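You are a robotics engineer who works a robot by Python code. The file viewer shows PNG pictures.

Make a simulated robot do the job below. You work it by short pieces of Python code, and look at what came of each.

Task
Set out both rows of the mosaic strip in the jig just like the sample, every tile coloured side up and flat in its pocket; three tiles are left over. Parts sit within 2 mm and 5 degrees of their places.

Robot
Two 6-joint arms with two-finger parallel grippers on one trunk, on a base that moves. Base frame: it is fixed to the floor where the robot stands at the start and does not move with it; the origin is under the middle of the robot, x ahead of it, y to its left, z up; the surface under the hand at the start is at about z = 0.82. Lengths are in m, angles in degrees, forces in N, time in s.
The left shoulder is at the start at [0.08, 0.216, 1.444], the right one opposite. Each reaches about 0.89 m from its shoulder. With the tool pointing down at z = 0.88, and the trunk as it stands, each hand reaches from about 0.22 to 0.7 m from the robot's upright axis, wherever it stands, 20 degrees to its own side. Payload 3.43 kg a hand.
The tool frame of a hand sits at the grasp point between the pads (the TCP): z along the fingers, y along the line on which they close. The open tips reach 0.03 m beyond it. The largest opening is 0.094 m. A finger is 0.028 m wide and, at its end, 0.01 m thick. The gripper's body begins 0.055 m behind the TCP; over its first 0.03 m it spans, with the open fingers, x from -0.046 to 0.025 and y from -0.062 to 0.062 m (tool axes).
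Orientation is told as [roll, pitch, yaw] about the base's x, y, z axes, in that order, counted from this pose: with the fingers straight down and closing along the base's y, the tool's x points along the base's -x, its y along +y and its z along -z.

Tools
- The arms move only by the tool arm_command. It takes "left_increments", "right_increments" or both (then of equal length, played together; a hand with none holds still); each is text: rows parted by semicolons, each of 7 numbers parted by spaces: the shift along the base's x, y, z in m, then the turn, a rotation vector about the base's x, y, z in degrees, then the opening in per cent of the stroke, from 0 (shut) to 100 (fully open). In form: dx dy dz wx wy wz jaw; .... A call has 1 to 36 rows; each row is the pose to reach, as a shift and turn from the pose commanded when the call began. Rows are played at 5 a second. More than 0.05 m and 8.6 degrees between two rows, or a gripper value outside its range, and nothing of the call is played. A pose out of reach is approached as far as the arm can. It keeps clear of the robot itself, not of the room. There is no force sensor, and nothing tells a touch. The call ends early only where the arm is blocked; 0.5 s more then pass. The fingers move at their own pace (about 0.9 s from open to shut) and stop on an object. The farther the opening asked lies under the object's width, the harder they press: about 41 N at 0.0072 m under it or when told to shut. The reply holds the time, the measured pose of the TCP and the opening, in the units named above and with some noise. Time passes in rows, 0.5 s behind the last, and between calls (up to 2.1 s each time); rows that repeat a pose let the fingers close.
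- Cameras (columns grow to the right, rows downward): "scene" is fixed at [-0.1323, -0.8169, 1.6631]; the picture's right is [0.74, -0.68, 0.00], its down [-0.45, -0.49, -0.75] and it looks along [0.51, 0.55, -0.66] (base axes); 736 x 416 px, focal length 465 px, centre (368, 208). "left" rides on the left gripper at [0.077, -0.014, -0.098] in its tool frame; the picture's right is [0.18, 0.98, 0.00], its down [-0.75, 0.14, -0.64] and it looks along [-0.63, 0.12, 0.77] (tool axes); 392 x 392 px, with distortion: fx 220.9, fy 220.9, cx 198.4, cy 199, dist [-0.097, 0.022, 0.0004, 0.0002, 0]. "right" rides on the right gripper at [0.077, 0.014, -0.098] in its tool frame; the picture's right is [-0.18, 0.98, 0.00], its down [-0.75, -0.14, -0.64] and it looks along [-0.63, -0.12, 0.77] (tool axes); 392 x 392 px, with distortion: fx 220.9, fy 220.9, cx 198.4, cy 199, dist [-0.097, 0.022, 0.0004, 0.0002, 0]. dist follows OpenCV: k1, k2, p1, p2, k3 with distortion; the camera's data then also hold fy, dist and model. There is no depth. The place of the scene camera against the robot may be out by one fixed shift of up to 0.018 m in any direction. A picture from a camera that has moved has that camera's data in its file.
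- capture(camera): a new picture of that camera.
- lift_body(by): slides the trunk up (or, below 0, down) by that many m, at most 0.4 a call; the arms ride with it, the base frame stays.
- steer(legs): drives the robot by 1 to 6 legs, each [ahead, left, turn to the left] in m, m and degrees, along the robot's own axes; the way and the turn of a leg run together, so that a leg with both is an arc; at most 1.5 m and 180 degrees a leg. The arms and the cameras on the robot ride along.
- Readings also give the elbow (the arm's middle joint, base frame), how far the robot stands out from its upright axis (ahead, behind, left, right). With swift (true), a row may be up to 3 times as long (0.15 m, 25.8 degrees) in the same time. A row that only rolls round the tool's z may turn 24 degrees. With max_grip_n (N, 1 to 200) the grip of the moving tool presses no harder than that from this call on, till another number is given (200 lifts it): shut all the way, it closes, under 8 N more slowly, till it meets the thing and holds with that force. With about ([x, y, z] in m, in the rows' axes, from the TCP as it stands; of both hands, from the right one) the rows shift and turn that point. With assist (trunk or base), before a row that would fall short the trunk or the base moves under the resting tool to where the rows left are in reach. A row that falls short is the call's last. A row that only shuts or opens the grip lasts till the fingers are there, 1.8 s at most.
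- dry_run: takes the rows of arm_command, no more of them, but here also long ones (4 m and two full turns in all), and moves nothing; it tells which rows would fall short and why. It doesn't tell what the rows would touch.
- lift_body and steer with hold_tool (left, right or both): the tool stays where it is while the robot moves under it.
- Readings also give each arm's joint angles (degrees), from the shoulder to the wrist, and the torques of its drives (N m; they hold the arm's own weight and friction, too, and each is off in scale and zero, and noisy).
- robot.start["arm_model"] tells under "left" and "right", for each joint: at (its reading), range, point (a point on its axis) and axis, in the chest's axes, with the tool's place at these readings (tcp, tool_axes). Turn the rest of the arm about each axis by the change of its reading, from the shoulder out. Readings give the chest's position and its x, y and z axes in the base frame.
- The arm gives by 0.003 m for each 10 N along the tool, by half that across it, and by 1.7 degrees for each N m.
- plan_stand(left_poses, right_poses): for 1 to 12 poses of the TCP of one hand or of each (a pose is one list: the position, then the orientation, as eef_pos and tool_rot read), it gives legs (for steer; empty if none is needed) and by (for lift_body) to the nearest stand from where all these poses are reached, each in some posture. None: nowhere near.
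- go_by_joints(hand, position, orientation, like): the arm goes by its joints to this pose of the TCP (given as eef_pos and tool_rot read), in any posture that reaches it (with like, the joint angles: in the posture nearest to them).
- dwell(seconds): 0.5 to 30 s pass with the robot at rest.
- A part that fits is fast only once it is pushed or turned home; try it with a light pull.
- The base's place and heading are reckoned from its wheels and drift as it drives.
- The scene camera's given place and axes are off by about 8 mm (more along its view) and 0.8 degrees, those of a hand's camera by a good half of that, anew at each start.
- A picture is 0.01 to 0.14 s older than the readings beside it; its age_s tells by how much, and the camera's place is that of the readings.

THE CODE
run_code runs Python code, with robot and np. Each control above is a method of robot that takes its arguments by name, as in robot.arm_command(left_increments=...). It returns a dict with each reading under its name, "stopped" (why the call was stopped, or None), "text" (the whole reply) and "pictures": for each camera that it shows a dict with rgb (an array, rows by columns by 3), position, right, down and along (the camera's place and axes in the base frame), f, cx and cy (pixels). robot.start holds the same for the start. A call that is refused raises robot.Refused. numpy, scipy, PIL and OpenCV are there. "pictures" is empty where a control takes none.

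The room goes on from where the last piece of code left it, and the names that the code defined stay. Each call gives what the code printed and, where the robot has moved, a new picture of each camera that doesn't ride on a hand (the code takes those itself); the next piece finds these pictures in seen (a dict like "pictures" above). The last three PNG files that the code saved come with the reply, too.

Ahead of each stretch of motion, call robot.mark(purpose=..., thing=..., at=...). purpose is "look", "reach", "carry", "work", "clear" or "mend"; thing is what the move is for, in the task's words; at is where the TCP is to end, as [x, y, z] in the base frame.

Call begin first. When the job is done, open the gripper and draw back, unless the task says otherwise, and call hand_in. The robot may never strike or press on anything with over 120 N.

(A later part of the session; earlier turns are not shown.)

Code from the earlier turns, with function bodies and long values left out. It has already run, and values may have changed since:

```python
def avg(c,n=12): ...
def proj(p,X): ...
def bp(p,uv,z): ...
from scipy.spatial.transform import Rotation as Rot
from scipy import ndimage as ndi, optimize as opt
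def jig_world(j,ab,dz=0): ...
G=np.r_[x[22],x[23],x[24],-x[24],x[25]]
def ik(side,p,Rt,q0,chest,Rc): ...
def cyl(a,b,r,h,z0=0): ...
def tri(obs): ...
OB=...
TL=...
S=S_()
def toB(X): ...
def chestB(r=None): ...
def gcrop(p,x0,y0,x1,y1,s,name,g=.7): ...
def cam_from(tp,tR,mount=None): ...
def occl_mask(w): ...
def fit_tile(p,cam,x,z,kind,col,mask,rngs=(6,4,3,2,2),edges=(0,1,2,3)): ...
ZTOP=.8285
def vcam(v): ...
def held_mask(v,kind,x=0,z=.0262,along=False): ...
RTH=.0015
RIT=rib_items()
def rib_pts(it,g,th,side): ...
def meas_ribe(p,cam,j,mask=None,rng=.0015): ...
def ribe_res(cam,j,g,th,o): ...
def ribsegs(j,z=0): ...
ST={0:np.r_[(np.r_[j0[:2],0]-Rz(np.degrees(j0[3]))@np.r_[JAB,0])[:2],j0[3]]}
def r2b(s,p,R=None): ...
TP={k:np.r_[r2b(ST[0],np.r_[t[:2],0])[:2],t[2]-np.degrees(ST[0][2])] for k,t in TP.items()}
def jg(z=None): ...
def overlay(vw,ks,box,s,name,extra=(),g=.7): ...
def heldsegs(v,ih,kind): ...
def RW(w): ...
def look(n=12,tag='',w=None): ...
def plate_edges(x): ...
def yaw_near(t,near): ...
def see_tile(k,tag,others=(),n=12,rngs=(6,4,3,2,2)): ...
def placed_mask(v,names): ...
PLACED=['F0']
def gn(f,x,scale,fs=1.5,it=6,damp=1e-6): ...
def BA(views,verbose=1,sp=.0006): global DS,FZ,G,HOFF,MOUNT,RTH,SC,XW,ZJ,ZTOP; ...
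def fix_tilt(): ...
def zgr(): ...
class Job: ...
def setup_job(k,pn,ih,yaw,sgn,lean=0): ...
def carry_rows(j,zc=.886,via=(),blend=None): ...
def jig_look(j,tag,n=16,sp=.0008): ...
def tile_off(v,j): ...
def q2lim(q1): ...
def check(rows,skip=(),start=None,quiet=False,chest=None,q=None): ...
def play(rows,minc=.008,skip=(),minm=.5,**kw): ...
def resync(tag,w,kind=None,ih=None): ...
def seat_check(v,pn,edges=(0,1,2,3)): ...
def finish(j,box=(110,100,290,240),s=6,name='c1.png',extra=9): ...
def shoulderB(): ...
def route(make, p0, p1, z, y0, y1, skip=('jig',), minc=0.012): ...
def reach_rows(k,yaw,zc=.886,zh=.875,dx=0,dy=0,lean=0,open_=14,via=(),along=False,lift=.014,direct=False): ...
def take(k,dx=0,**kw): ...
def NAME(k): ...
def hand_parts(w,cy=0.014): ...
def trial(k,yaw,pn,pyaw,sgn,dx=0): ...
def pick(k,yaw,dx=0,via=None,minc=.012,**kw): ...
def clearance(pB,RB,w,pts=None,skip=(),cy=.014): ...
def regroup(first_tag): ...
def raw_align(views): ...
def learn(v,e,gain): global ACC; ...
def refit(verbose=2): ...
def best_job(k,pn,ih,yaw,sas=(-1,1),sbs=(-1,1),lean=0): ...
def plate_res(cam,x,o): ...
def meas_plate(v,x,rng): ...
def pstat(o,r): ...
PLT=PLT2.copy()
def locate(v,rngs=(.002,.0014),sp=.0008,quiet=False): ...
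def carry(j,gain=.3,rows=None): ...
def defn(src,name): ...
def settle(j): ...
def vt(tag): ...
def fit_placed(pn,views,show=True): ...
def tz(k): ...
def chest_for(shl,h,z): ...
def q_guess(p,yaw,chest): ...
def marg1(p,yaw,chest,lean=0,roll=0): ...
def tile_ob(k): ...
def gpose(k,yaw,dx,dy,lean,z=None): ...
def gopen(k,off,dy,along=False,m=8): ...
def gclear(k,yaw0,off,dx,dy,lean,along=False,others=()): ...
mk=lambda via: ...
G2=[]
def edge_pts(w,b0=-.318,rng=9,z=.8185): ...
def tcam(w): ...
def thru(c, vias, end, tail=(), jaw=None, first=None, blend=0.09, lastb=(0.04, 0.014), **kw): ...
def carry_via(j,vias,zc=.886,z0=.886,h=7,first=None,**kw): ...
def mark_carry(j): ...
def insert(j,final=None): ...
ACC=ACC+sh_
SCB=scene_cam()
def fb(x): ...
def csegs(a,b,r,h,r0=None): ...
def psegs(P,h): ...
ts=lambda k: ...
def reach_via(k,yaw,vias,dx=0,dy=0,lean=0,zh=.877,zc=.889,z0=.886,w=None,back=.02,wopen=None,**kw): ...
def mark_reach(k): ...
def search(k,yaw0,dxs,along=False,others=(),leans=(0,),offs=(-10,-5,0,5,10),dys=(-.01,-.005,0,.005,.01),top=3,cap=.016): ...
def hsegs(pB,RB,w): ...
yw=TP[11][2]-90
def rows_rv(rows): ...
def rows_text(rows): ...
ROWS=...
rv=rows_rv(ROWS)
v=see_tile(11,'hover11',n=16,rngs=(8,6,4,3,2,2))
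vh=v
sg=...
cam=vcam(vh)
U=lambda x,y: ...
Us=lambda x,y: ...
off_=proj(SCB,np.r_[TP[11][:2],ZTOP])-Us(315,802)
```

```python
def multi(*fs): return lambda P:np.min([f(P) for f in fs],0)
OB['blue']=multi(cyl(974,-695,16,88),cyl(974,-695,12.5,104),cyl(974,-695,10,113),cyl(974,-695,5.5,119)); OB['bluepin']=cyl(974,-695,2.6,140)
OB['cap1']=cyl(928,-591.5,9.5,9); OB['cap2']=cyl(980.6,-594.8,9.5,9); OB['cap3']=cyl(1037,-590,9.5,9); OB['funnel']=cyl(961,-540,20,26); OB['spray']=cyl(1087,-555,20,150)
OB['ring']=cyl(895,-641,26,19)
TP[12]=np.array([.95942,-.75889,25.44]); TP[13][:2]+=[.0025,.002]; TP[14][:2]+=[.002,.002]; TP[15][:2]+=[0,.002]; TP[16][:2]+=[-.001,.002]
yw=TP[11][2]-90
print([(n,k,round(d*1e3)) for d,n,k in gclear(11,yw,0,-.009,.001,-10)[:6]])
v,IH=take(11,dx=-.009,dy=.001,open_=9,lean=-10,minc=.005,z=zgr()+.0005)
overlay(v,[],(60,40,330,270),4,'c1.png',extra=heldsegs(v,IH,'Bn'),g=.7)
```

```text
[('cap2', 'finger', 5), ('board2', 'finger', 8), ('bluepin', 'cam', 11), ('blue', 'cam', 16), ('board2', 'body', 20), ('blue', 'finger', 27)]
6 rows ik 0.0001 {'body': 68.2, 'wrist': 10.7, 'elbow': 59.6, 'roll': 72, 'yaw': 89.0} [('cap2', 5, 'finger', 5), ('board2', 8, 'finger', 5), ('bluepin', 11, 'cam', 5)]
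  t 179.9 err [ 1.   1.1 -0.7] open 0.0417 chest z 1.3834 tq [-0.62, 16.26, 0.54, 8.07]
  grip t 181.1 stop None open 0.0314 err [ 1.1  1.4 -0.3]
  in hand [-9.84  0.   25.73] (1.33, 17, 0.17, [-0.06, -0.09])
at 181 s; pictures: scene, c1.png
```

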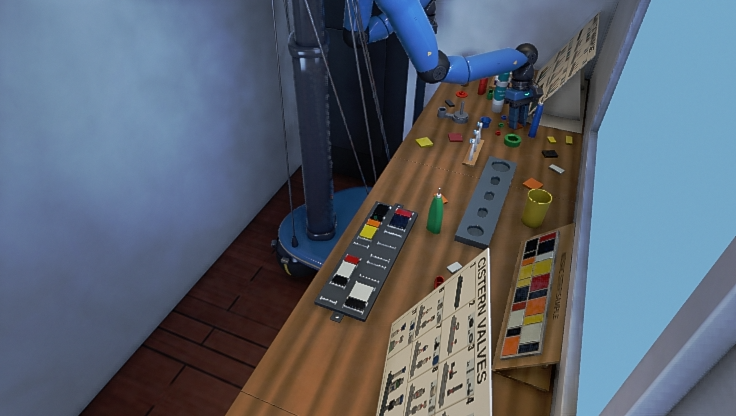

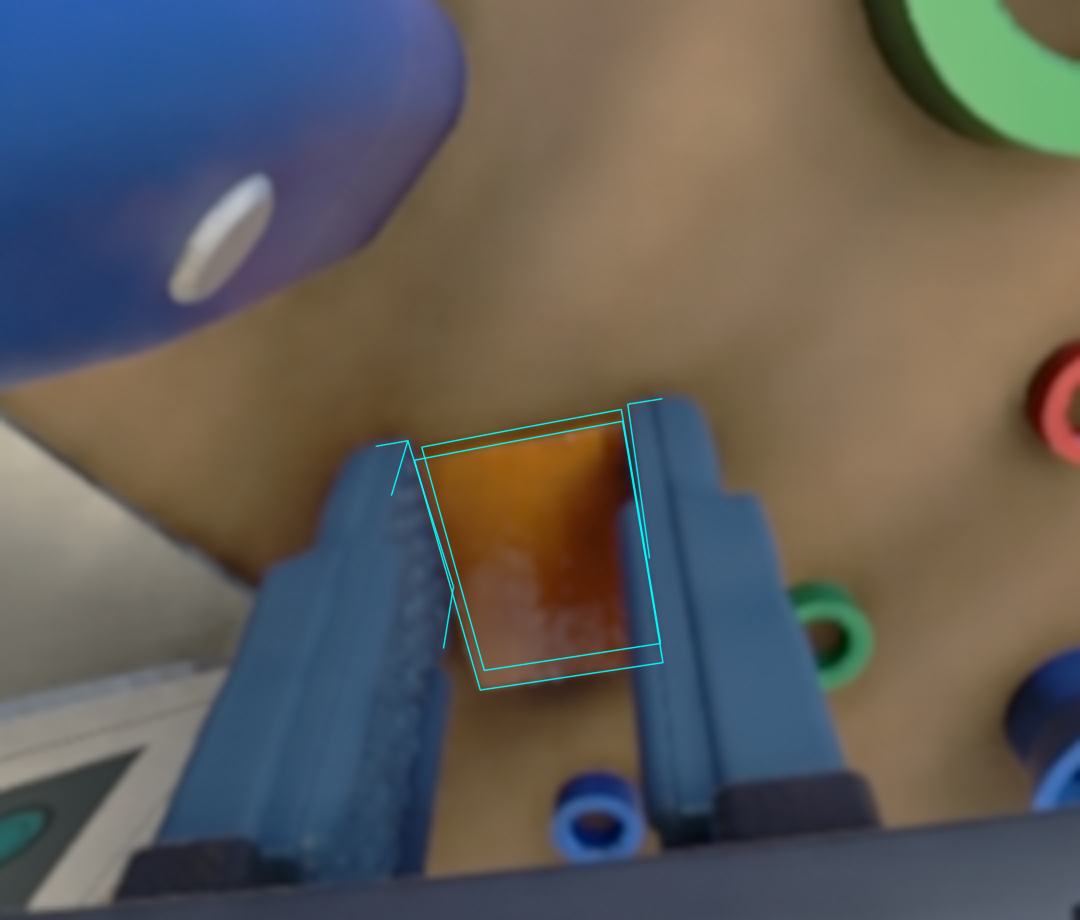

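```python
def mk_job(k,pn,ih,yaw,sgn,lean=0,P=None):
    j=setup_job(k,pn,ih,yaw,sgn,lean)
    if P: j.P=P; j.dep=min(1.8,P*1e3-1.1)
    return j
def carry_via(j,vias,zc=.886,z0=.886,h=7,first=None,ln=None,**kw):
    c=S.cmd; tg=j.pose(-1,-h,1); last=np.array(vias[-1][:2]) if vias else c[:2]; u=(tg[:2]-last)/np.linalg.norm(tg[:2]-last)
    if first is None: first=np.r_[c[:2],z0,c[3:5],0,c[6]]
    vias=[np.r_[x,[np.nan,c[4] if ln is None else ln,0,0][len(x)-3:]] for x in vias]
    return thru(c,vias,tg,[np.r_[tg[:2]-u*.012,max(zc,tg[2]+.007),tg[3:]]],0,first,**kw)
for sg_ in((1,1),(1,-1)):
    JB=mk_job(11,'N0',IH,0,sg_,-10,.0035); print(sg_,JB.pose(-1,-7,1).round(3))
    for vs in([[.91,-.604,.922],[.81,-.635,.90],[.58,-.62,.894],[.445,-.415,.889]],[[.91,-.604,.922],[.81,-.635,.90],[.34,-.65,.894]],[[.91,-.604,.922],[.81,-.635,.90],[.33,-.64,.894],[.24,-.44,.89]]):
        ROWS=carry_via(JB,vs,z0=.924); check(ROWS,('jig',))
```

```text
(1, 1) [  0.107  -0.378   0.878  -0.726 -12.701   0.      3.687]
28 rows ik 0.0001 {'body': 1.7, 'wrist': 5.4, 'elbow': 45.6, 'roll': 5, 'yaw': 6.0} [('cap2', 10, 'finger', 0), ('bluepin', 11, 'cam', 0), ('board2', 12, 'finger', 0)]
29 rows ik 0.0000 {'body': 20.9, 'wrist': 5.4, 'elbow': 45.6, 'roll': 5, 'yaw': 6.0} [('cap2', 10, 'finger', 0), ('bluepin', 11, 'cam', 0), ('board2', 12, 'finger', 0)]
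29 rows ik 0.0001 {'body': 20.1, 'wrist': 5.4, 'elbow': 45.6, 'roll': 5, 'yaw': 6.0} [('cap2', 10, 'finger', 0), ('bluepin', 11, 'cam', 0), ('board2', 12, 'finger', 0)]
(1, -1) [  0.107  -0.381   0.878   0.726 -12.701   0.     -3.687]
28 rows ik 0.0001 {'body': 1.7, 'wrist': 5.4, 'elbow': 42.9, 'roll': 6, 'yaw': 8.7} [('cap2', 10, 'finger', 0), ('bluepin', 11, 'cam', 0), ('board2', 12, 'finger', 0)]
29 rows ik 0.0000 {'body': 20.8, 'wrist': 5.5, 'elbow': 42.9, 'roll': 8, 'yaw': 8.7} [('cap2', 10, 'finger', 0), ('bluepin', 11, 'cam', 0), ('board2', 12, 'finger', 0)]
29 rows ik 0.0001 {'body': 20.0, 'wrist': 5.5, 'elbow': 42.9, 'roll': 8, 'yaw': 8.7} [('cap2', 10, 'finger', 0), ('bluepin', 11, 'cam', 0), ('board2', 12, 'finger', 0)]
at 181 s; pictures: none, as the robot has not moved
```

```python
def allclear(rows,i0=0,n=8):
    ch,Rc=chestB(); q=np.array(S.r['right_joint angles'],float); worst={}; prev=S.cmd
    for i,w in enumerate(rows):
        for u in(.5*(prev+w),w):
            R=RW(u); q,e,pts=ik('right',u[:3],R,q,ch,Rc)
            if i>=i0:
                for c,nm,k in clearance(u[:3],R,max(u[5],20)/1e3,pts,('jig',)):
                    if nm not in worst or c<worst[nm][0]: worst[nm]=(c,k,i)
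        prev=w
    print('   ',[(nm,round(c[0]*1e3),c[1],c[2]) for nm,c in sorted(worst.items(),key=lambda t:t[1][0])[:n]])
JB=mk_job(11,'N0',IH,0,(1,-1),-10,.0035)
for vs in([[.91,-.604,.922],[.81,-.635,.90],[.34,-.65,.894]],[[.91,-.604,.922],[.81,-.635,.90],[.35,-.64,.894],[.25,-.45,.89]],[[.91,-.604,.922],[.81,-.635,.90],[.34,-.635,.894],[.26,-.47,.89]]):
    ROWS=carry_via(JB,vs,z0=.924); allclear(ROWS,3)
print(ROWS[:8].round(3))
```

```text
[('rtube', 14, 'tile', 21), ('blue', 17, 'tile', 3), ('block', 18, 'tile', 18), ('heads', 30, 'finger', 5), ('bluepin', 30, 'tile', 3), ('ring', 32, 'tile', 6), ('cup', 43, 'finger', 14), ('board2', 43, 'finger', 3)]
    [('blue', 17, 'tile', 3), ('block', 17, 'tile', 18), ('green', 28, 'back', 19), ('heads', 30, 'finger', 5), ('bluepin', 30, 'tile', 3), ('ring', 32, 'tile', 6), ('greenpin', 37, 'back', 19), ('board2', 43, 'finger', 3)]
    [('blue', 17, 'tile', 3), ('block', 17, 'tile', 18), ('green', 29, 'body', 18), ('heads', 30, 'finger', 5), ('bluepin', 30, 'tile', 3), ('ring', 32, 'tile', 6), ('greenpin', 39, 'body', 18), ('board2', 43, 'finger', 3)]
[[  1.     -0.637   0.863  51.07  -10.      0.      0.   ]
 [  1.     -0.637   0.884  51.07  -10.      0.      0.   ]
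 [  0.996  -0.636   0.915  50.84  -10.      0.      0.   ]
 [  0.959  -0.622   0.923  48.916 -10.      0.      0.   ]
 [  0.92   -0.613   0.921  46.829 -10.      0.      0.   ]
 [  0.879  -0.615   0.915  44.699 -10.      0.      0.   ]
 [  0.84   -0.625   0.907  42.65  -10.      0.      0.   ]
 [  0.8    -0.631   0.902  40.596 -10.      0.      0.   ]]
at 181 s; pictures: none, as the robot has not moved
```

```python
ROWS=carry_via(JB,[[.91,-.602,.923],[.81,-.635,.90],[.335,-.64,.894],[.26,-.47,.89]],z0=.926)
v=carry(JB,.3,rows=ROWS); print(tile_off(v,JB).round(2))
overlay(v,['N1','N2','F1','F0'],(60,20,360,280),4,'c1.png',extra=heldsegs(v,IH,'Bn')+ribsegs(jg()),g=.6)
```

```text
29 rows ik 0.0001 {'body': 19.9, 'wrist': 5.2, 'elbow': 42.9, 'roll': 8, 'yaw': 8.7} [('cap2', 10, 'finger', 0), ('bluepin', 11, 'cam', 0), ('board2', 12, 'finger', 0)]
  t 187.4 err [ 0.  -1.4 -0.3] open 0.0314 chest z 1.3834 tq [-0.68, 20.97, 0.5, 7.76]
  located: n 4 9 rms 0.39 off mm [-0.57 -2.08  0.36] sd [0.79 0.43 0.4 ] deg [ 0.05 -0.02 -0.23]
[-1.2  -1.54  9.34]
at 187 s; pictures: scene, c1.png
```

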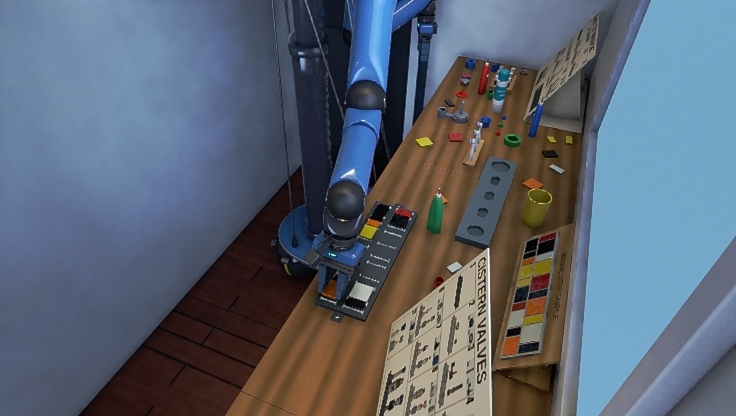

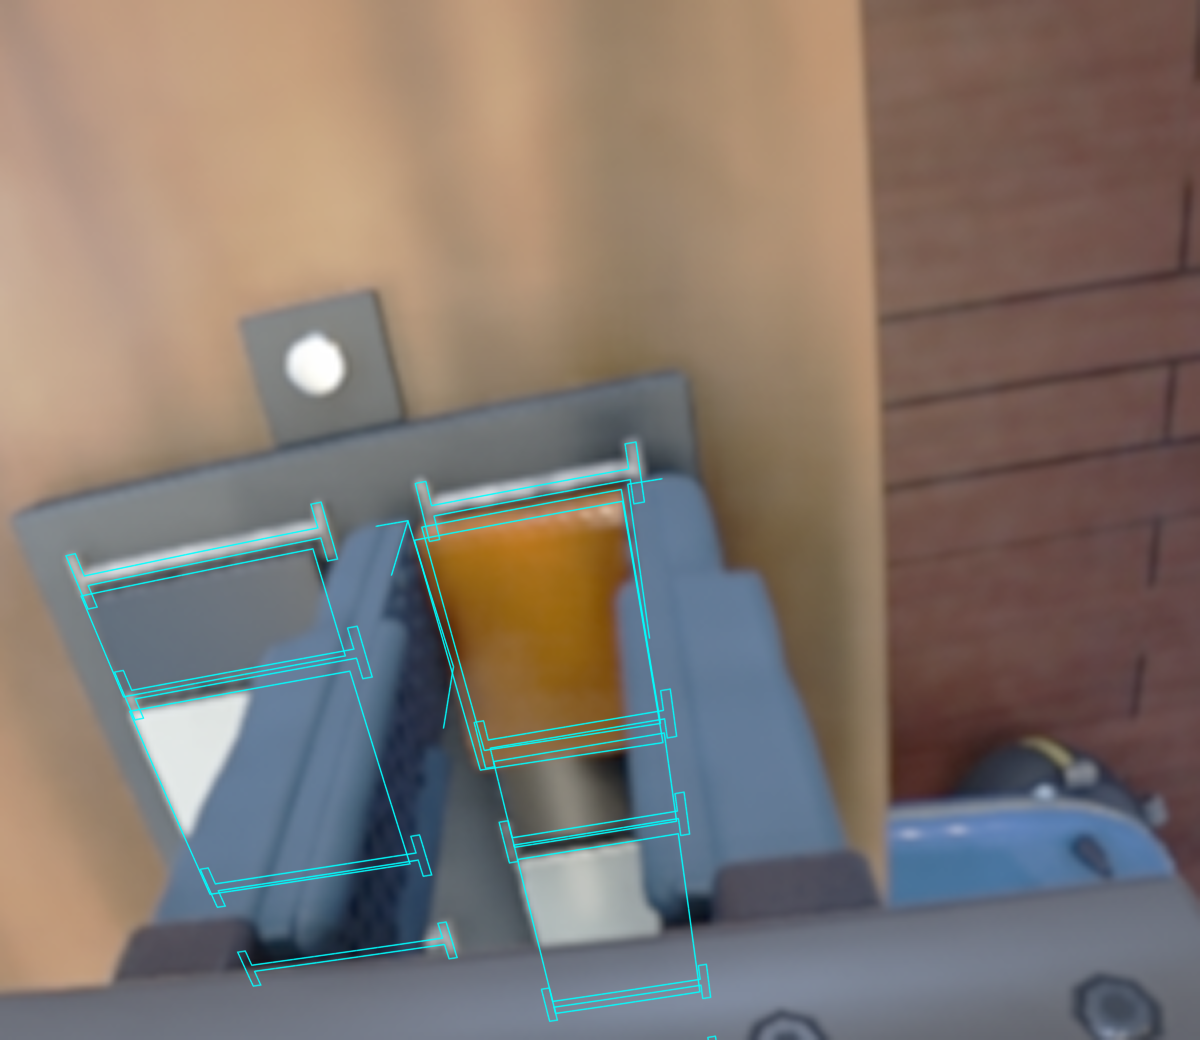

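```python
print(((toB(v['tp'])-S.cmd[:3])*1e3).round(1), S.r['right_joint angles'])
def locate_free(v,sp=.001):
    # ribs measured without the tile masks, in a narrow window, starting from the present fit
    m=v['rmask']; v['rmask']=occl_mask(v['w']); cam=vcam(v); o=meas_ribe(v,cam,jg(),v['rmask'],.0016); v['rmask']=m; return o
o=locate_free(v); r=ribe_res(vcam(v),jg(),G,RTH,o); print(np.c_[RIT[o[:,0].astype(int)],o[:,1:3],r].round(2))
overlay(v,[],(70,95,250,225),7,'c1.png',extra=heldsegs(v,IH,'Bn')+ribsegs(jg())+[np.r_[plate_edges(PLT)[[0,3]]]],g=.6)
gcrop(v,70,95,250,225,7,'c2.png',.6)
```

```text
[-0.3 -1.2 -2.1] [98.1, 35.8, 0.0, 54.7, -7.1, -79.5, -163.4]
[[ 0.    0.    0.    0.39  1.    0.   -0.69]
 [ 0.    0.    0.    0.61  1.    0.   -0.64]
 [ 0.    0.    0.    0.83  1.    0.   -0.92]
 [ 1.    0.    0.   -0.   -1.    1.   -0.41]
 [ 1.    0.    0.   -0.    1.    0.   -0.81]
 [ 1.    0.    1.   -0.   -1.    0.   -0.09]
 [ 0.    3.    0.    0.39  1.    0.    0.33]
 [ 0.    3.    0.    0.61  1.    0.   -0.07]
 [ 0.    3.    0.    0.83  1.    0.   -0.14]
 [ 1.    3.    1.   -0.   -1.    0.   -0.04]
 [ 1.    3.    1.    0.   -1.    0.    0.09]
 [ 0.    0.    1.    0.17  1.    0.   -0.76]
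 [ 0.    0.    1.    0.39  1.    0.   -0.51]
 [ 0.    0.    1.    0.61  1.    0.   -0.62]
 [ 0.    0.    1.    0.83  1.    0.   -0.51]
 [ 1.    0.    2.   -0.   -1.    0.   -0.03]
 [ 1.    0.    3.   -0.   -1.    0.    0.3 ]
 [ 1.    0.    3.    0.   -1.    0.    0.58]
 [ 1.    1.    3.    0.   -1.    0.    0.3 ]]
at 187 s; pictures: c1.png, c2.png
```

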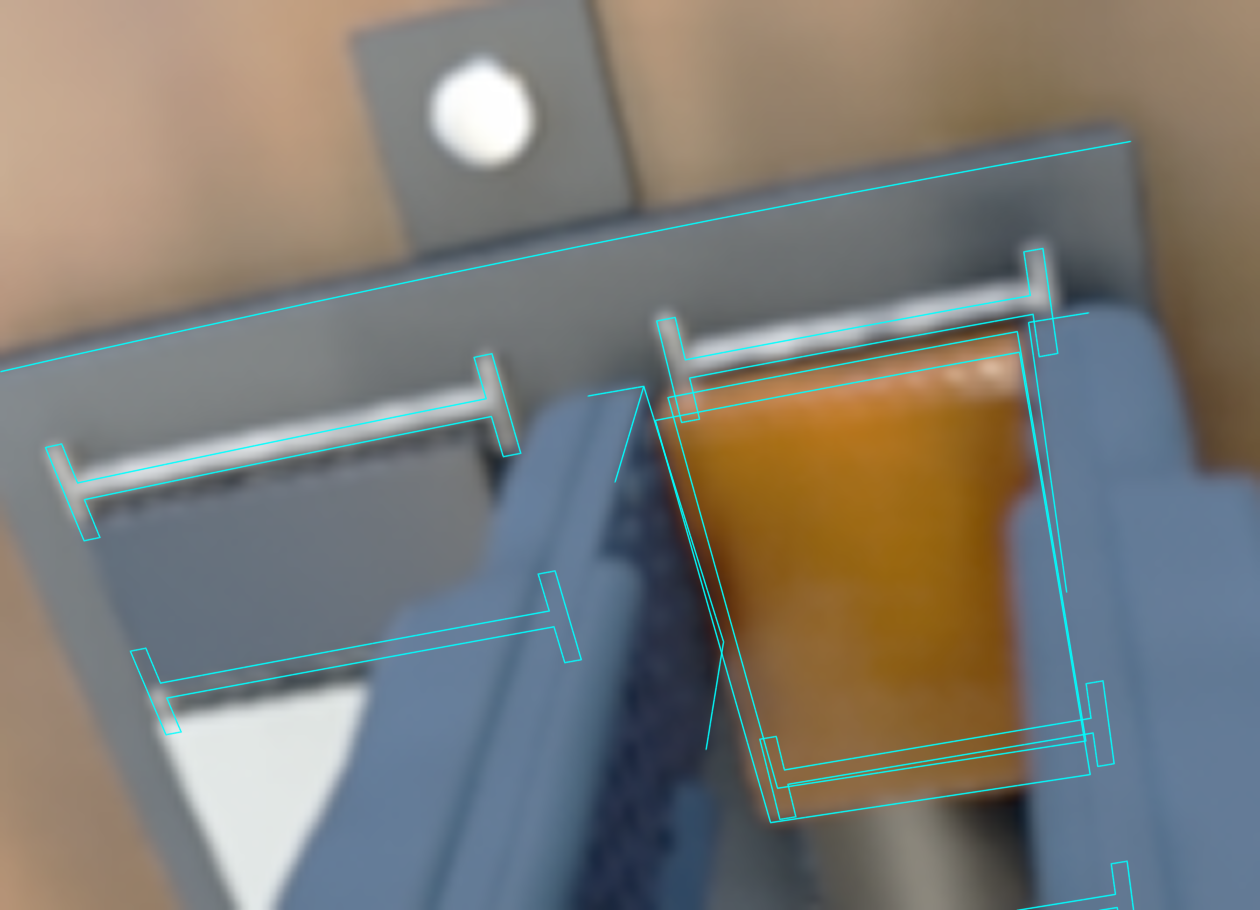

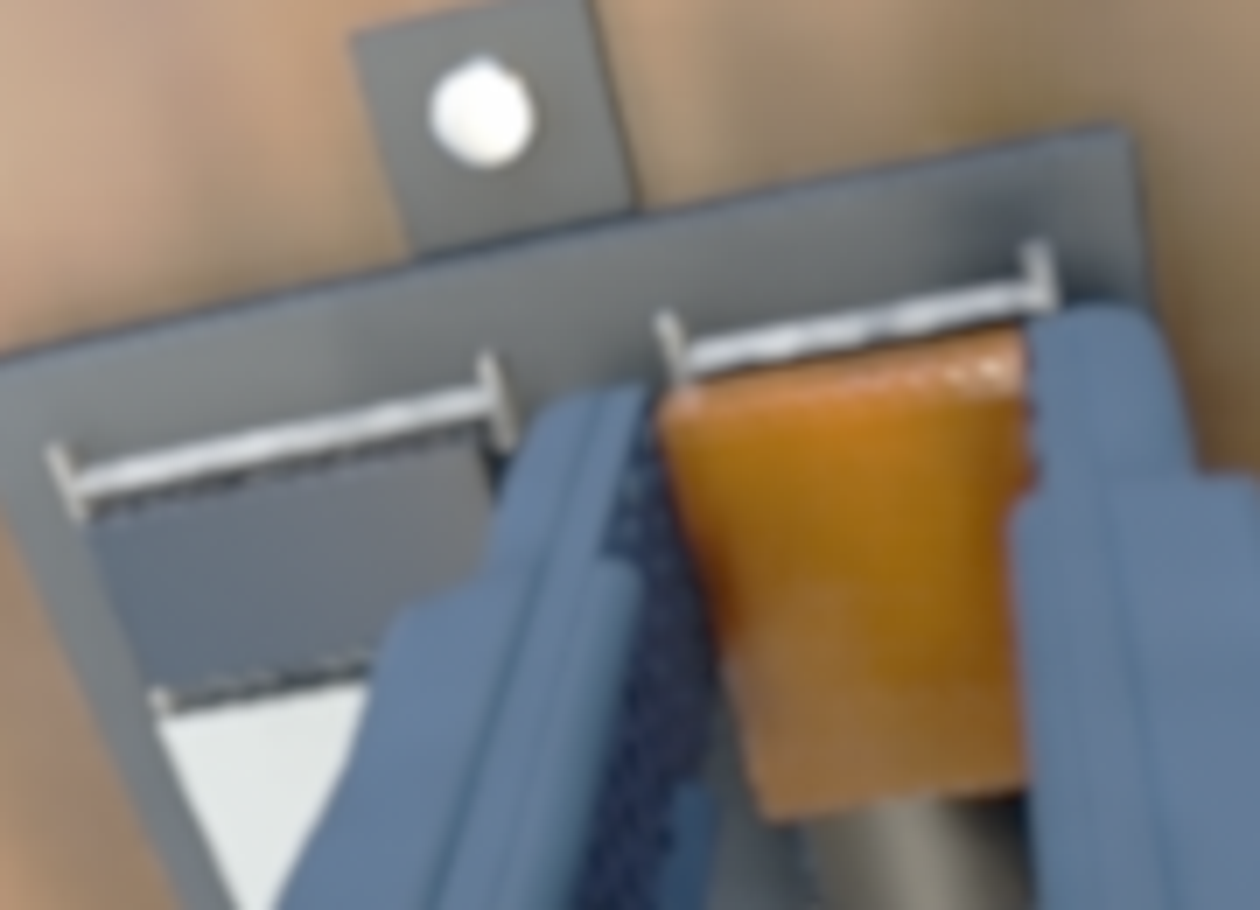

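```python
def locate2(v,sp=.001):
    locate(v,sp=sp,quiet=True); m=v['rmask']; mk=occl_mask(v['w']); o=meas_ribe(v,vcam(v),jg(),mk,.0016)
    r=ribe_res(vcam(v),jg(),G,RTH,o); o=o[np.abs(r)<1.5]
    keep=[]
    for row in o:  # drop rib edges that a tile hides
        X=jig_world(jg(),rib_pts(RIT[[int(row[0])]],G,RTH,row[1]+0*row[1]))[0]; u=np.round(proj(vcam(v),X)).astype(int); keep.append(ndi.binary_dilation(m,iterations=4)[np.clip(u[1],0,391),np.clip(u[0],0,391)])
    v['ribe']=o[np.array(keep,bool)]
    def f(d):
        p=v['cp']+d[:3]; R=Rot.from_rotvec(d[3:]).as_matrix()@v['cR']; cam=cam_from(*r2b(ST[v['stand']],p,R))
        return np.concatenate([d[:3]/np.array(sp),d[3:]/np.radians(.25),Rot.from_matrix(R@v['tR'].T).as_rotvec()/np.radians(.1),ribe_res(cam,jg(),G,RTH,v['ribe'])/.6]+([plate_res(cam,PLT,v['plate'])/.8] if len(v['plate']) else []))
    v['d'],r,sd=gn(f,v['d'],1e-3,2.); e=S.BM.T@v['d'][:3]; print('  located2: n',len(v['ribe']),len(v['plate']),'rms %.2f'%np.sqrt(np.mean(r[9:]**2)),'off',(e*1e3).round(2),'sd',(sd[:3]*1e3).round(2)); return e
e=locate2(v,.0015); print(tile_off(v,JB).round(2))
# total error against the first aim is e/(1-.3); hold half of it as a correction for this pocket only
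tot=e+ (ACC-G2[-2]['acc']); print(tot*1e3, ACC*1e3)
JB.corr=-(.55*tot-(ACC-G2[-2]['acc']))*[1,1,.5]; print(JB.corr*1e3)
play([JB.pose(-1,-4.5,1),JB.pose(-1,-2.5,1)],skip=('jig',),minc=.005)
v=look(16,'lowN0'); held_mask(v,'Bn',IH[0][0],IH[0][2]); placed_mask(v,PLACED); e2=locate2(v,.0015); print(tile_off(v,JB).round(2))
```

```text
located2: n 16 9 rms 0.41 off [ 0.09 -1.51  0.09] sd [0.21 0.17 0.41]
[-0.71 -1.59  9.18]
[-0.078   -2.13625  0.20101] [-0.45718 -1.05843 -0.27735]
[-0.12692  0.55192 -0.00179]
2 rows ik 0.0000 {'body': 48.2, 'wrist': 35.9, 'elbow': 42.0, 'roll': 8, 'yaw': 8.7} [('board1', 106, 'finger', 1)]
  t 187.9 err [-1.1  1.   2. ] open 0.0314 chest z 1.3834 tq [0.29, 19.5, 0.57, 8.15]
  located2: n 17 9 rms 0.52 off [-0.46 -0.59  0.65] sd [0.21 0.17 0.42]
[-1.21  0.53  5.13]
at 188 s; pictures: scene
```

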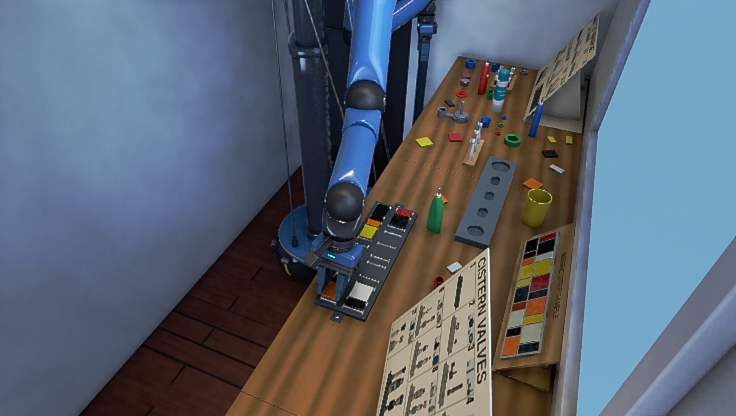

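```python
def insert(j,final=None):
    D=j.dep; fin=min(j.P*1e3,3.8)+.2 if final is None else final
    rows=[j.pose(-1,-6.5,1),j.pose(-1,-3.5,1),j.pose(-1,-.4,1),j.pose(-.9,D,1),j.pose(.1,D,1),j.pose(1,D,1),j.pose(1,D+.1,.55),j.pose(.9,D+.3,.15),j.pose(.4,(D+fin)/2+.1,0),j.pose(0,fin,0)]
    while S.cmd[2]-rows[0][2]<.0019: rows=rows[1:]
    play(rows,skip=('jig',),minc=.005)
    v,e=jig_look(j,'in'+j.pn,sp=[.0012,.0012,.003])
    if len(v['ribe'])<12: e=locate2(v,[.0012,.0012,.003])
    o=tile_off(v,j); print('  tile rel pocket (a,b, underside vs rib top) mm',o.round(2),'aimed depth %.1f'%fin); return v,o
JB.corr=JB.corr+[.0003,0,-.0001]
v,o=insert(JB)
overlay(v,[],(70,95,250,235),7,'c1.png',extra=heldsegs(v,IH,'Bn')+ribsegs(jg()),g=.6)
```

```text
8 rows ik 0.0001 {'body': 48.0, 'wrist': 36.7, 'elbow': 37.9, 'roll': 7, 'yaw': 7.1} [('board1', 103, 'finger', 3)]
  t 189.9 err [2.  1.5 0.7] open 0.0314 chest z 1.3834 tq [0.0, 20.84, 0.06, 8.16]
  located: n 2 9 rms 0.33 off mm [-0.    0.02  2.18] sd [1.09 0.61 0.56] deg [ 0.25 -0.1  -0.33]
  located2: n 14 9 rms 0.37 off [-0.17  0.1   2.18] sd [0.27 0.22 0.5 ]
  tile rel pocket (a,b, underside vs rib top) mm [ 0.05  0.74 -1.61] aimed depth 3.7
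at 190 s; pictures: scene, c1.png
```

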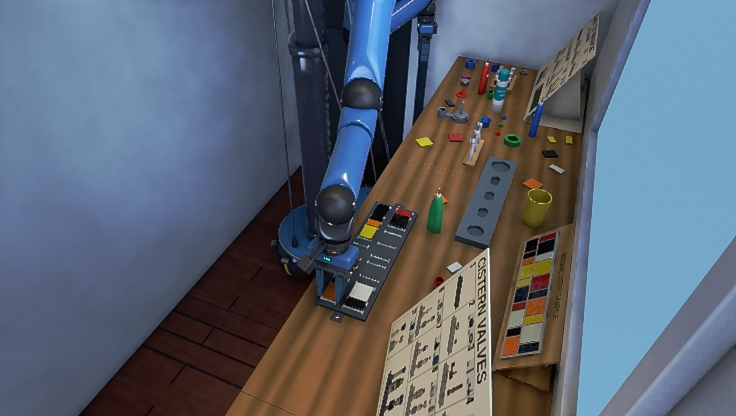

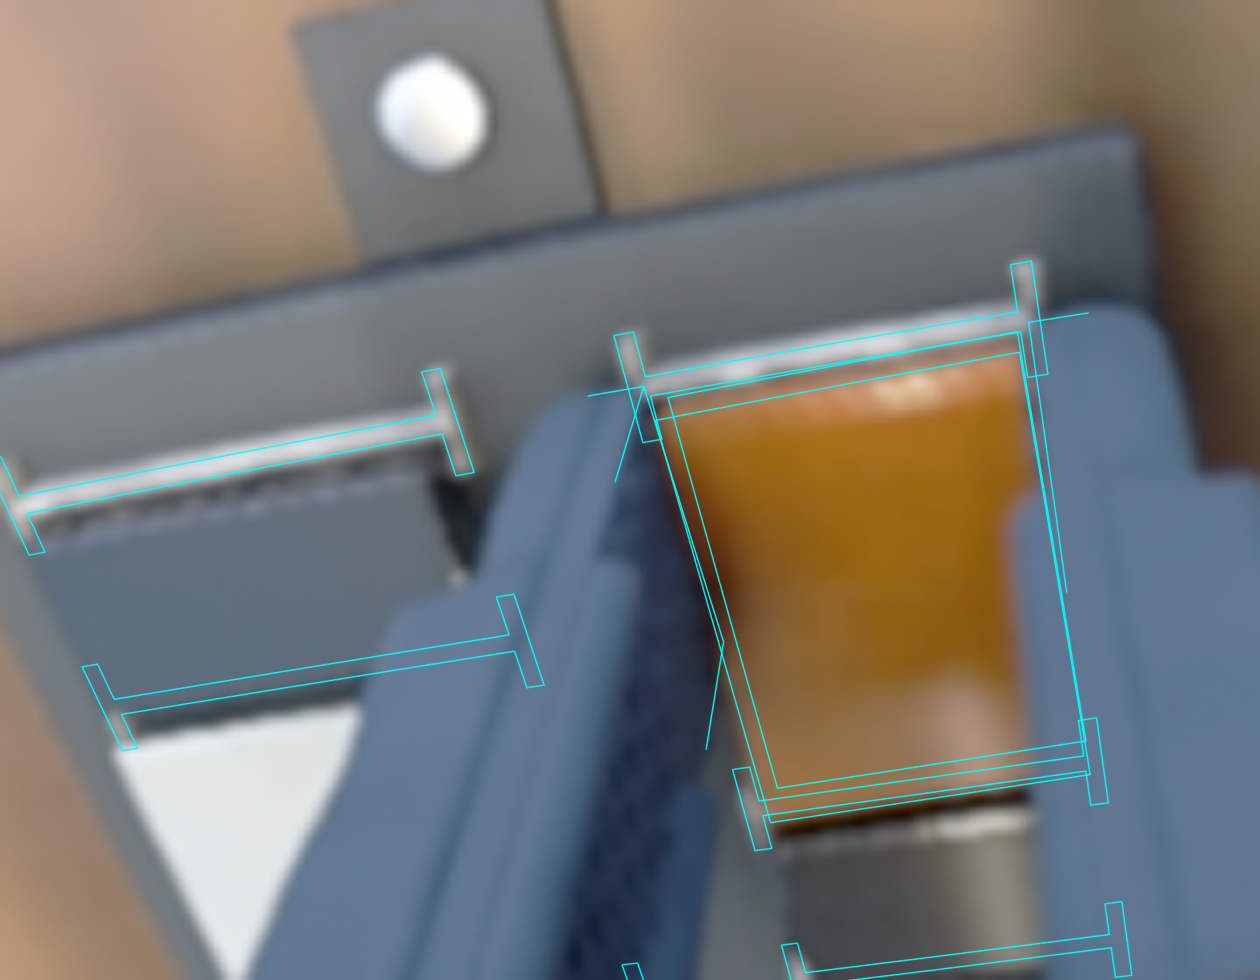

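```python
v=finish(JB,(70,95,260,245),6,extra=8)
e=locate2(v,[.0012,.0012,.002]); seat_check(v,'N0'); overlay(v,['N0','N1','F0','F1'],(60,95,260,250),6,'c1.png',g=.6)
search(15,TP[15][2]-90,(-.008,-.004,.004),others=(14,),leans=(0,8,12),top=5)
```

```text
release t 190.8 None 0.0394
  located: n 5 8 rms 0.47 off mm [-0.01  0.17  1.65] sd [1.09 0.55 0.38] deg [ 0.28 -0.03 -0.3 ]
  seat: edge residual px (model outside +) {'-a': (0.49, 9), '-b': (0.65, 3), '+a': (-0.95, 9), '+b': (-0.68, 5)}
  located2: n 24 8 rms 0.86 off [-0.51  0.23  1.61] sd [0.19 0.14 0.35]
  seat: edge residual px (model outside +) {'-a': (-0.34, 9), '-b': (0.77, 3), '+a': (-0.3, 9), '+b': (-0.73, 4)}
  T15 yaw0 -28 off 0 dx -8 dy -10 lean 12 [('sill', 'body', 17), ('sill', 'finger', 20), ('T14', 'finger', 29)]
  T15 yaw0 -28 off 0 dx -4 dy -10 lean 12 [('sill', 'body', 15), ('sill', 'finger', 19), ('T14', 'finger', 25)]
  T15 yaw0 -28 off -5 dx -8 dy -10 lean 8 [('sill', 'body', 16), ('sill', 'finger', 19), ('T14', 'finger', 24)]
  T15 yaw0 -28 off -5 dx -4 dy -10 lean 12 [('sill', 'body', 17), ('sill', 'finger', 20), ('T14', 'finger', 21)]
  T15 yaw0 -28 off -5 dx -8 dy -10 lean 12 [('sill', 'body', 19), ('sill', 'finger', 22), ('T14', 'finger', 24)]
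at 191 s; pictures: scene, c1.png
```

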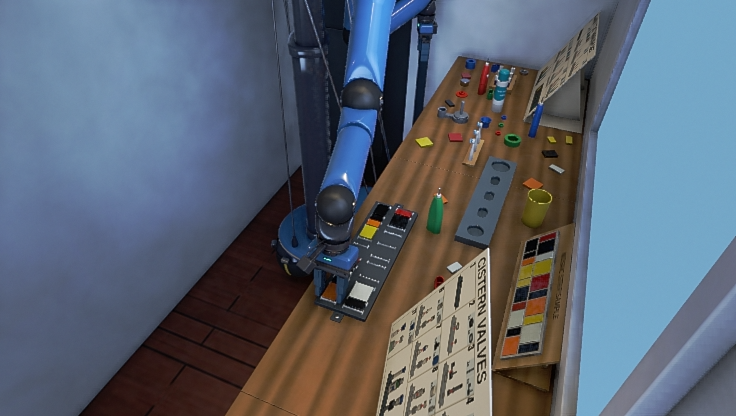

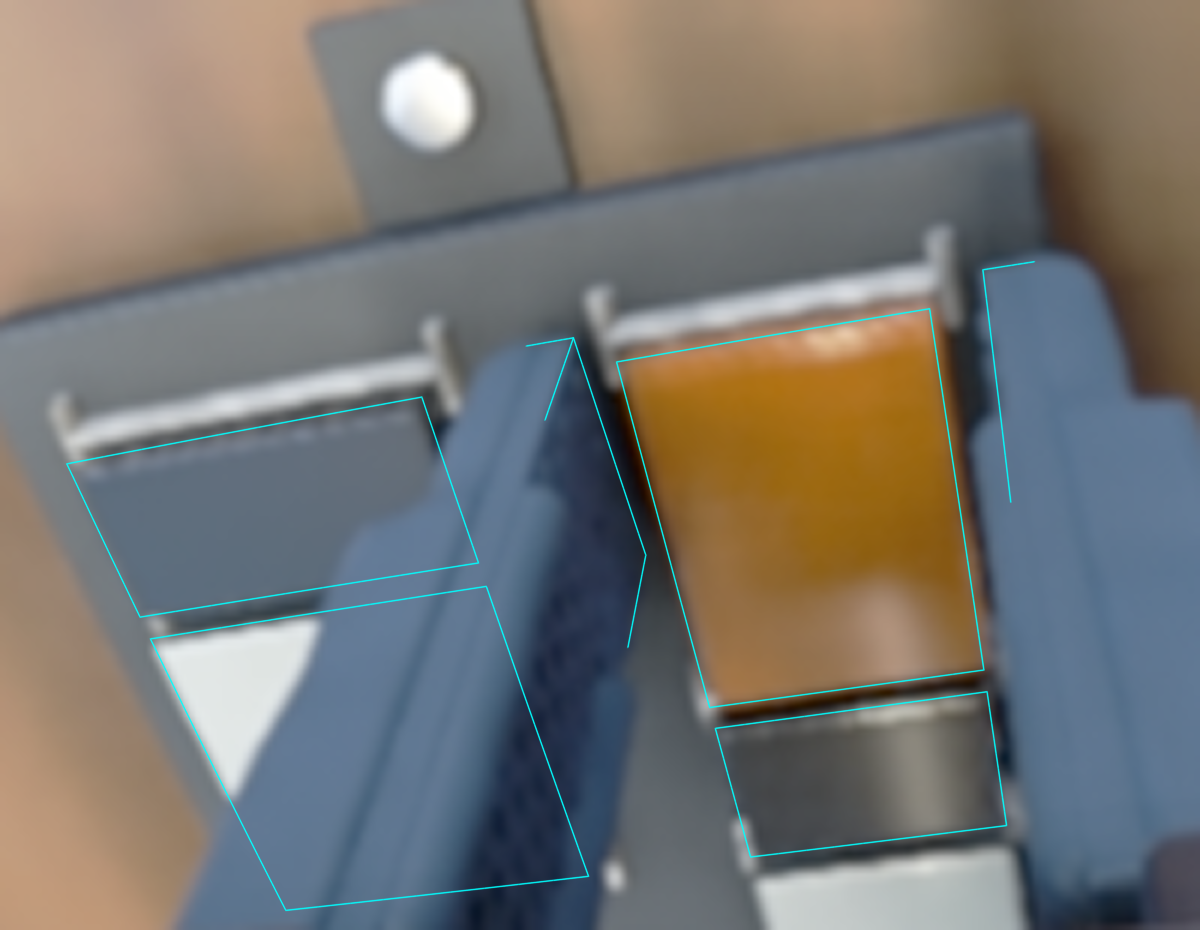

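```python
w_=vt('hover17'); cam=vcam(w_); print('wall foot',[bp(cam,np.array(u)/3-.33,.8196).round(4) for u in((110,558),(280,668))])
yw=TP[15][2]-90
print([(n,k,round(d*1e3)) for d,n,k in gclear(15,yw,0,-.006,-.015,0,others=(14,16))[:5]])
N=np.nan
ROWS=reach_via(15,yw,[[.26,-.47,.888,N,-4,42,0],[.335,-.64,.89,N,0,42,0],[.70,-.66,.89,N,0,70,0]],dx=-.006,dy=-.017,w=82,zh=.877,zc=.886); check(ROWS,('jig',)); allclear(ROWS)
```

```text
wall foot [array([ 0.5682, -0.8517,  0.8196]), array([ 0.6278, -0.8485,  0.8196])]
[('sill', 'body', 11), ('sill', 'finger', 14), ('sill', 'wrist', 25), ('T14', 'finger', 27), ('jamb', 'body', 28)]
24 rows ik 0.0001 {'body': 25.2, 'wrist': 7.6, 'elbow': 39.2, 'roll': 6, 'yaw': 7.1} [('sill', 9, 'finger', 23), ('block', 19, 'finger', 20), ('cup', 23, 'finger', 14)]
    [('sill', 9, 'finger', 23), ('block', 19, 'finger', 20), ('cup', 23, 'finger', 14), ('jamb', 23, 'fore', 23), ('wall', 30, 'finger', 23), ('green', 40, 'body', 9), ('rtube', 50, 'finger', 7), ('greenpin', 52, 'body', 9)]
at 191 s; pictures: none, as the robot has not moved
```

```python
print([(n,k,round(d*1e3)) for d,n,k in gclear(15,yw,0,-.005,-.015,5,others=(14,16))[:5]])
ROWS=reach_via(15,yw,[[.26,-.47,.888,N,-4,42,0],[.335,-.635,.89,N,0,42,0],[.70,-.655,.89,N,3,70,0]],dx=-.007,dy=-.024,lean=5,w=80,zh=.877,zc=.886); allclear(ROWS)
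mark_reach(15); play(ROWS,skip=('jig',),minc=.014)
v=see_tile(15,'hover15',n=16,rngs=(8,6,4,3,2,2)); vh=v
overlay(v,[15,14,16,12,13],(0,0,392,290),3,'c1.png',extra=[np.array([[a_,-.85,.8196] for a_ in np.arange(.7,1.0,.02)])]+csegs(.974,-.695,.016,.088))
p=avg('scene',10); gcrop(p,490,60,650,230,6,'c2.png',.8)
```

```text
[('sill', 'body', 15), ('sill', 'finger', 16), ('T14', 'finger', 26), ('wall', 'finger', 29), ('sill', 'wrist', 31)]
    [('block', 18, 'finger', 20), ('sill', 20, 'finger', 23), ('cup', 28, 'finger', 14), ('green', 37, 'body', 9), ('jamb', 38, 'body', 23), ('wall', 38, 'finger', 23), ('greenpin', 49, 'body', 9), ('rtube', 51, 'finger', 7)]
24 rows ik 0.0000 {'body': 23.9, 'wrist': 7.7, 'elbow': 39.1, 'roll': 6, 'yaw': 7.1} [('block', 18, 'finger', 20), ('sill', 20, 'finger', 23), ('cup', 28, 'finger', 14)]
  t 196.1 err [2.  2.  0.6] open 0.0803 chest z 1.3834 tq [-0.05, 17.73, 0.41, 8.48]
  tile 15 ('white', 'Sf') moved mm [-0.  -0.2] deg 1.4 n 45 rms 0.27
at 196 s; pictures: scene, c1.png, c2.png
```

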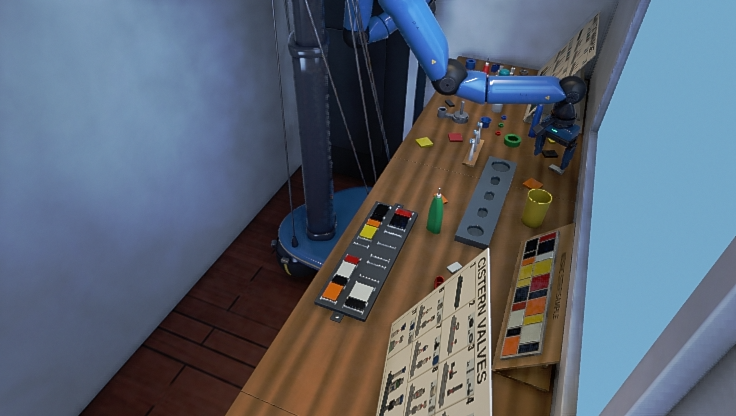

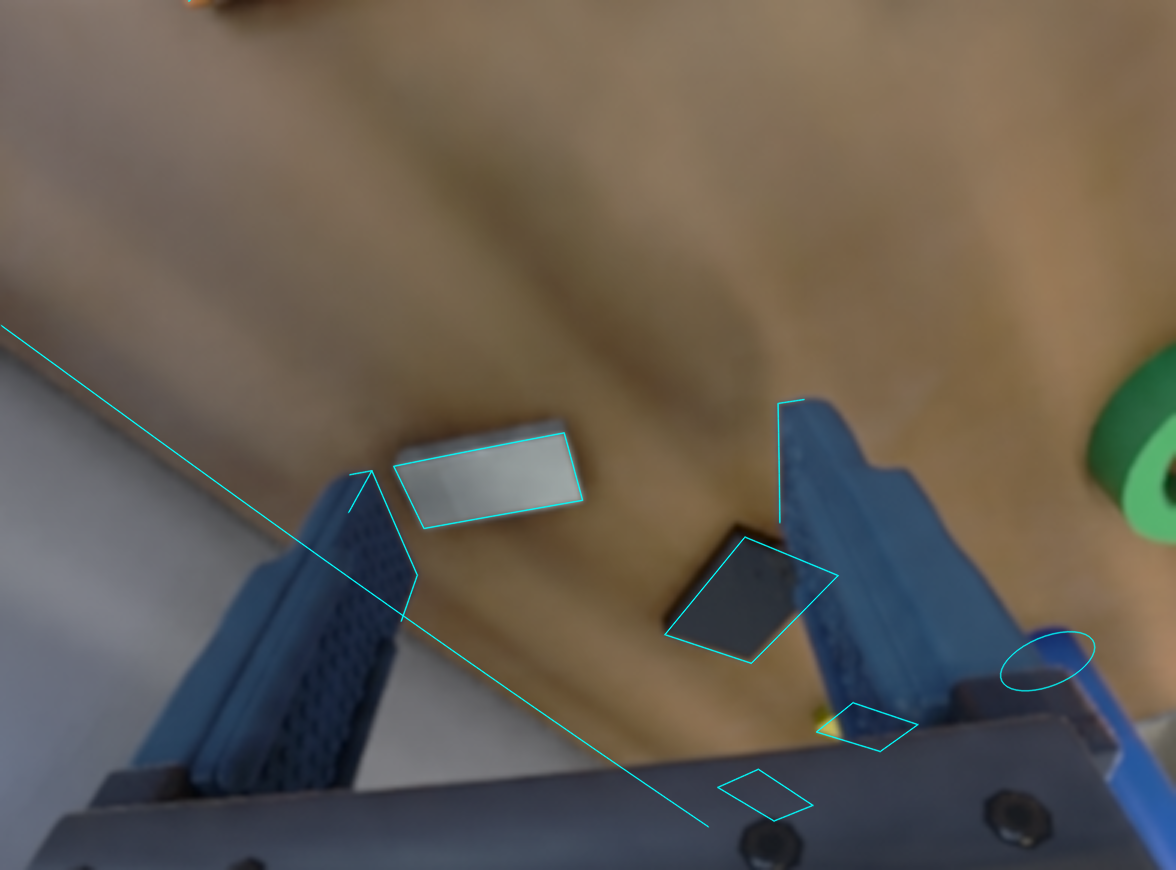

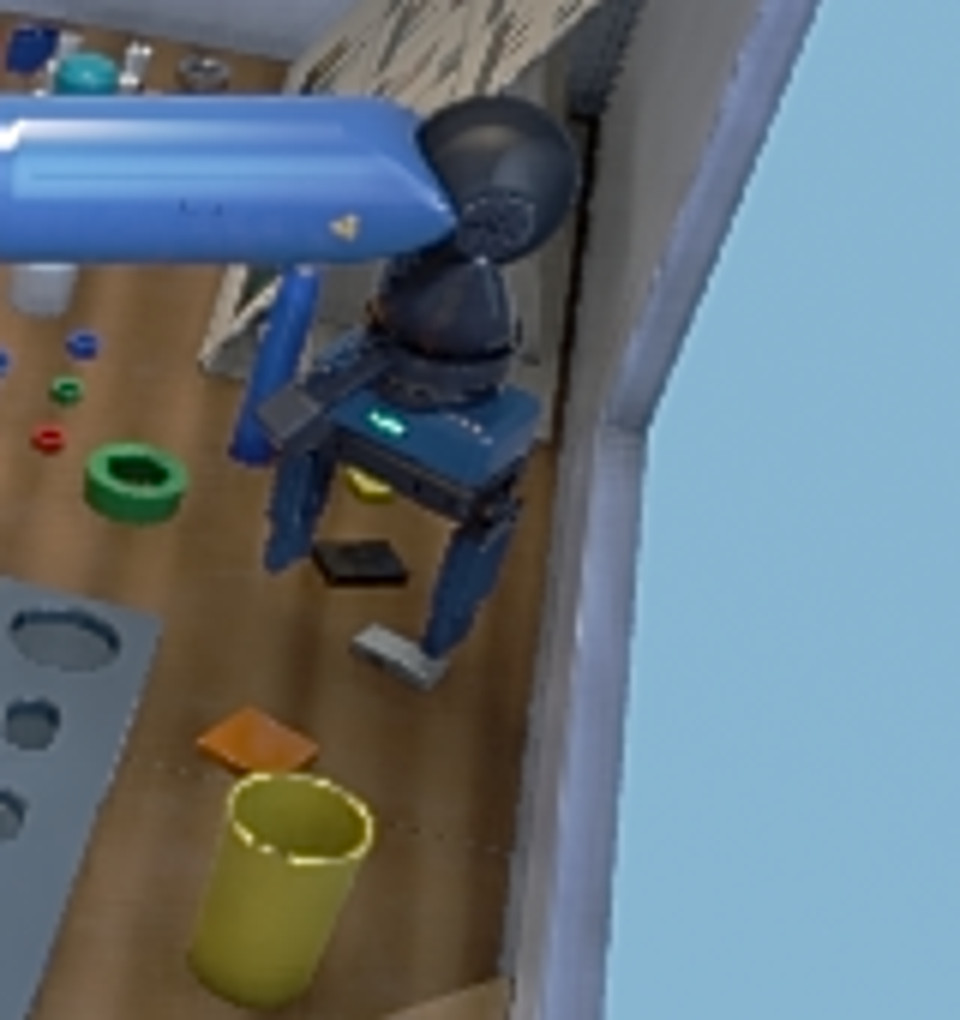

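```python
cam=vcam(vh); print('back edge',[bp(cam,np.array(u)/3-.33,.8196).round(4) for u in((0,345),(420,648),(580,768))])
x,obs,rms=fit_tile(vh,cam,TP[14],ZTOP,'Bn','black',vh['mask'],(4,3,2,2)); print(TP[14],x,len(obs),rms)
if x is not None and rms<.6: TP[14]=x
v,IH=take(15,dx=-.005,dy=-.015,open_=38,lean=5,minc=.011)
overlay(v,[],(60,40,330,270),4,'c1.png',extra=heldsegs(v,IH,'Sf'),g=.7)
```

```text
back edge [array([ 0.7017, -0.8552,  0.8196]), array([ 0.8331, -0.8575,  0.8196]), array([ 0.9224, -0.8633,  0.8196])]
[ 0.87572 -0.7624  25.99956] [ 0.87436 -0.76264 27.01761] 26 0.2441312197651123
4 rows ik 0.0001 {'body': 60.1, 'wrist': 22.2, 'elbow': 48.4, 'roll': 118, 'yaw': 92.8} [('sill', 12, 'finger', 2), ('wall', 29, 'finger', 3), ('jamb', 35, 'body', 1)]
  t 197.4 err [0.7 2.  0.4] open 0.0803 chest z 1.3834 tq [0.2, 18.69, 0.7, 8.26]
  grip t 200.1 stop None open 0.0412 err [0.6 1.5 0.3]
  in hand [-6.27  0.   27.54] (0.1, 27, 0.42, [-0.04, -0.37, -0.58])
at 200 s; pictures: scene, c1.png
```

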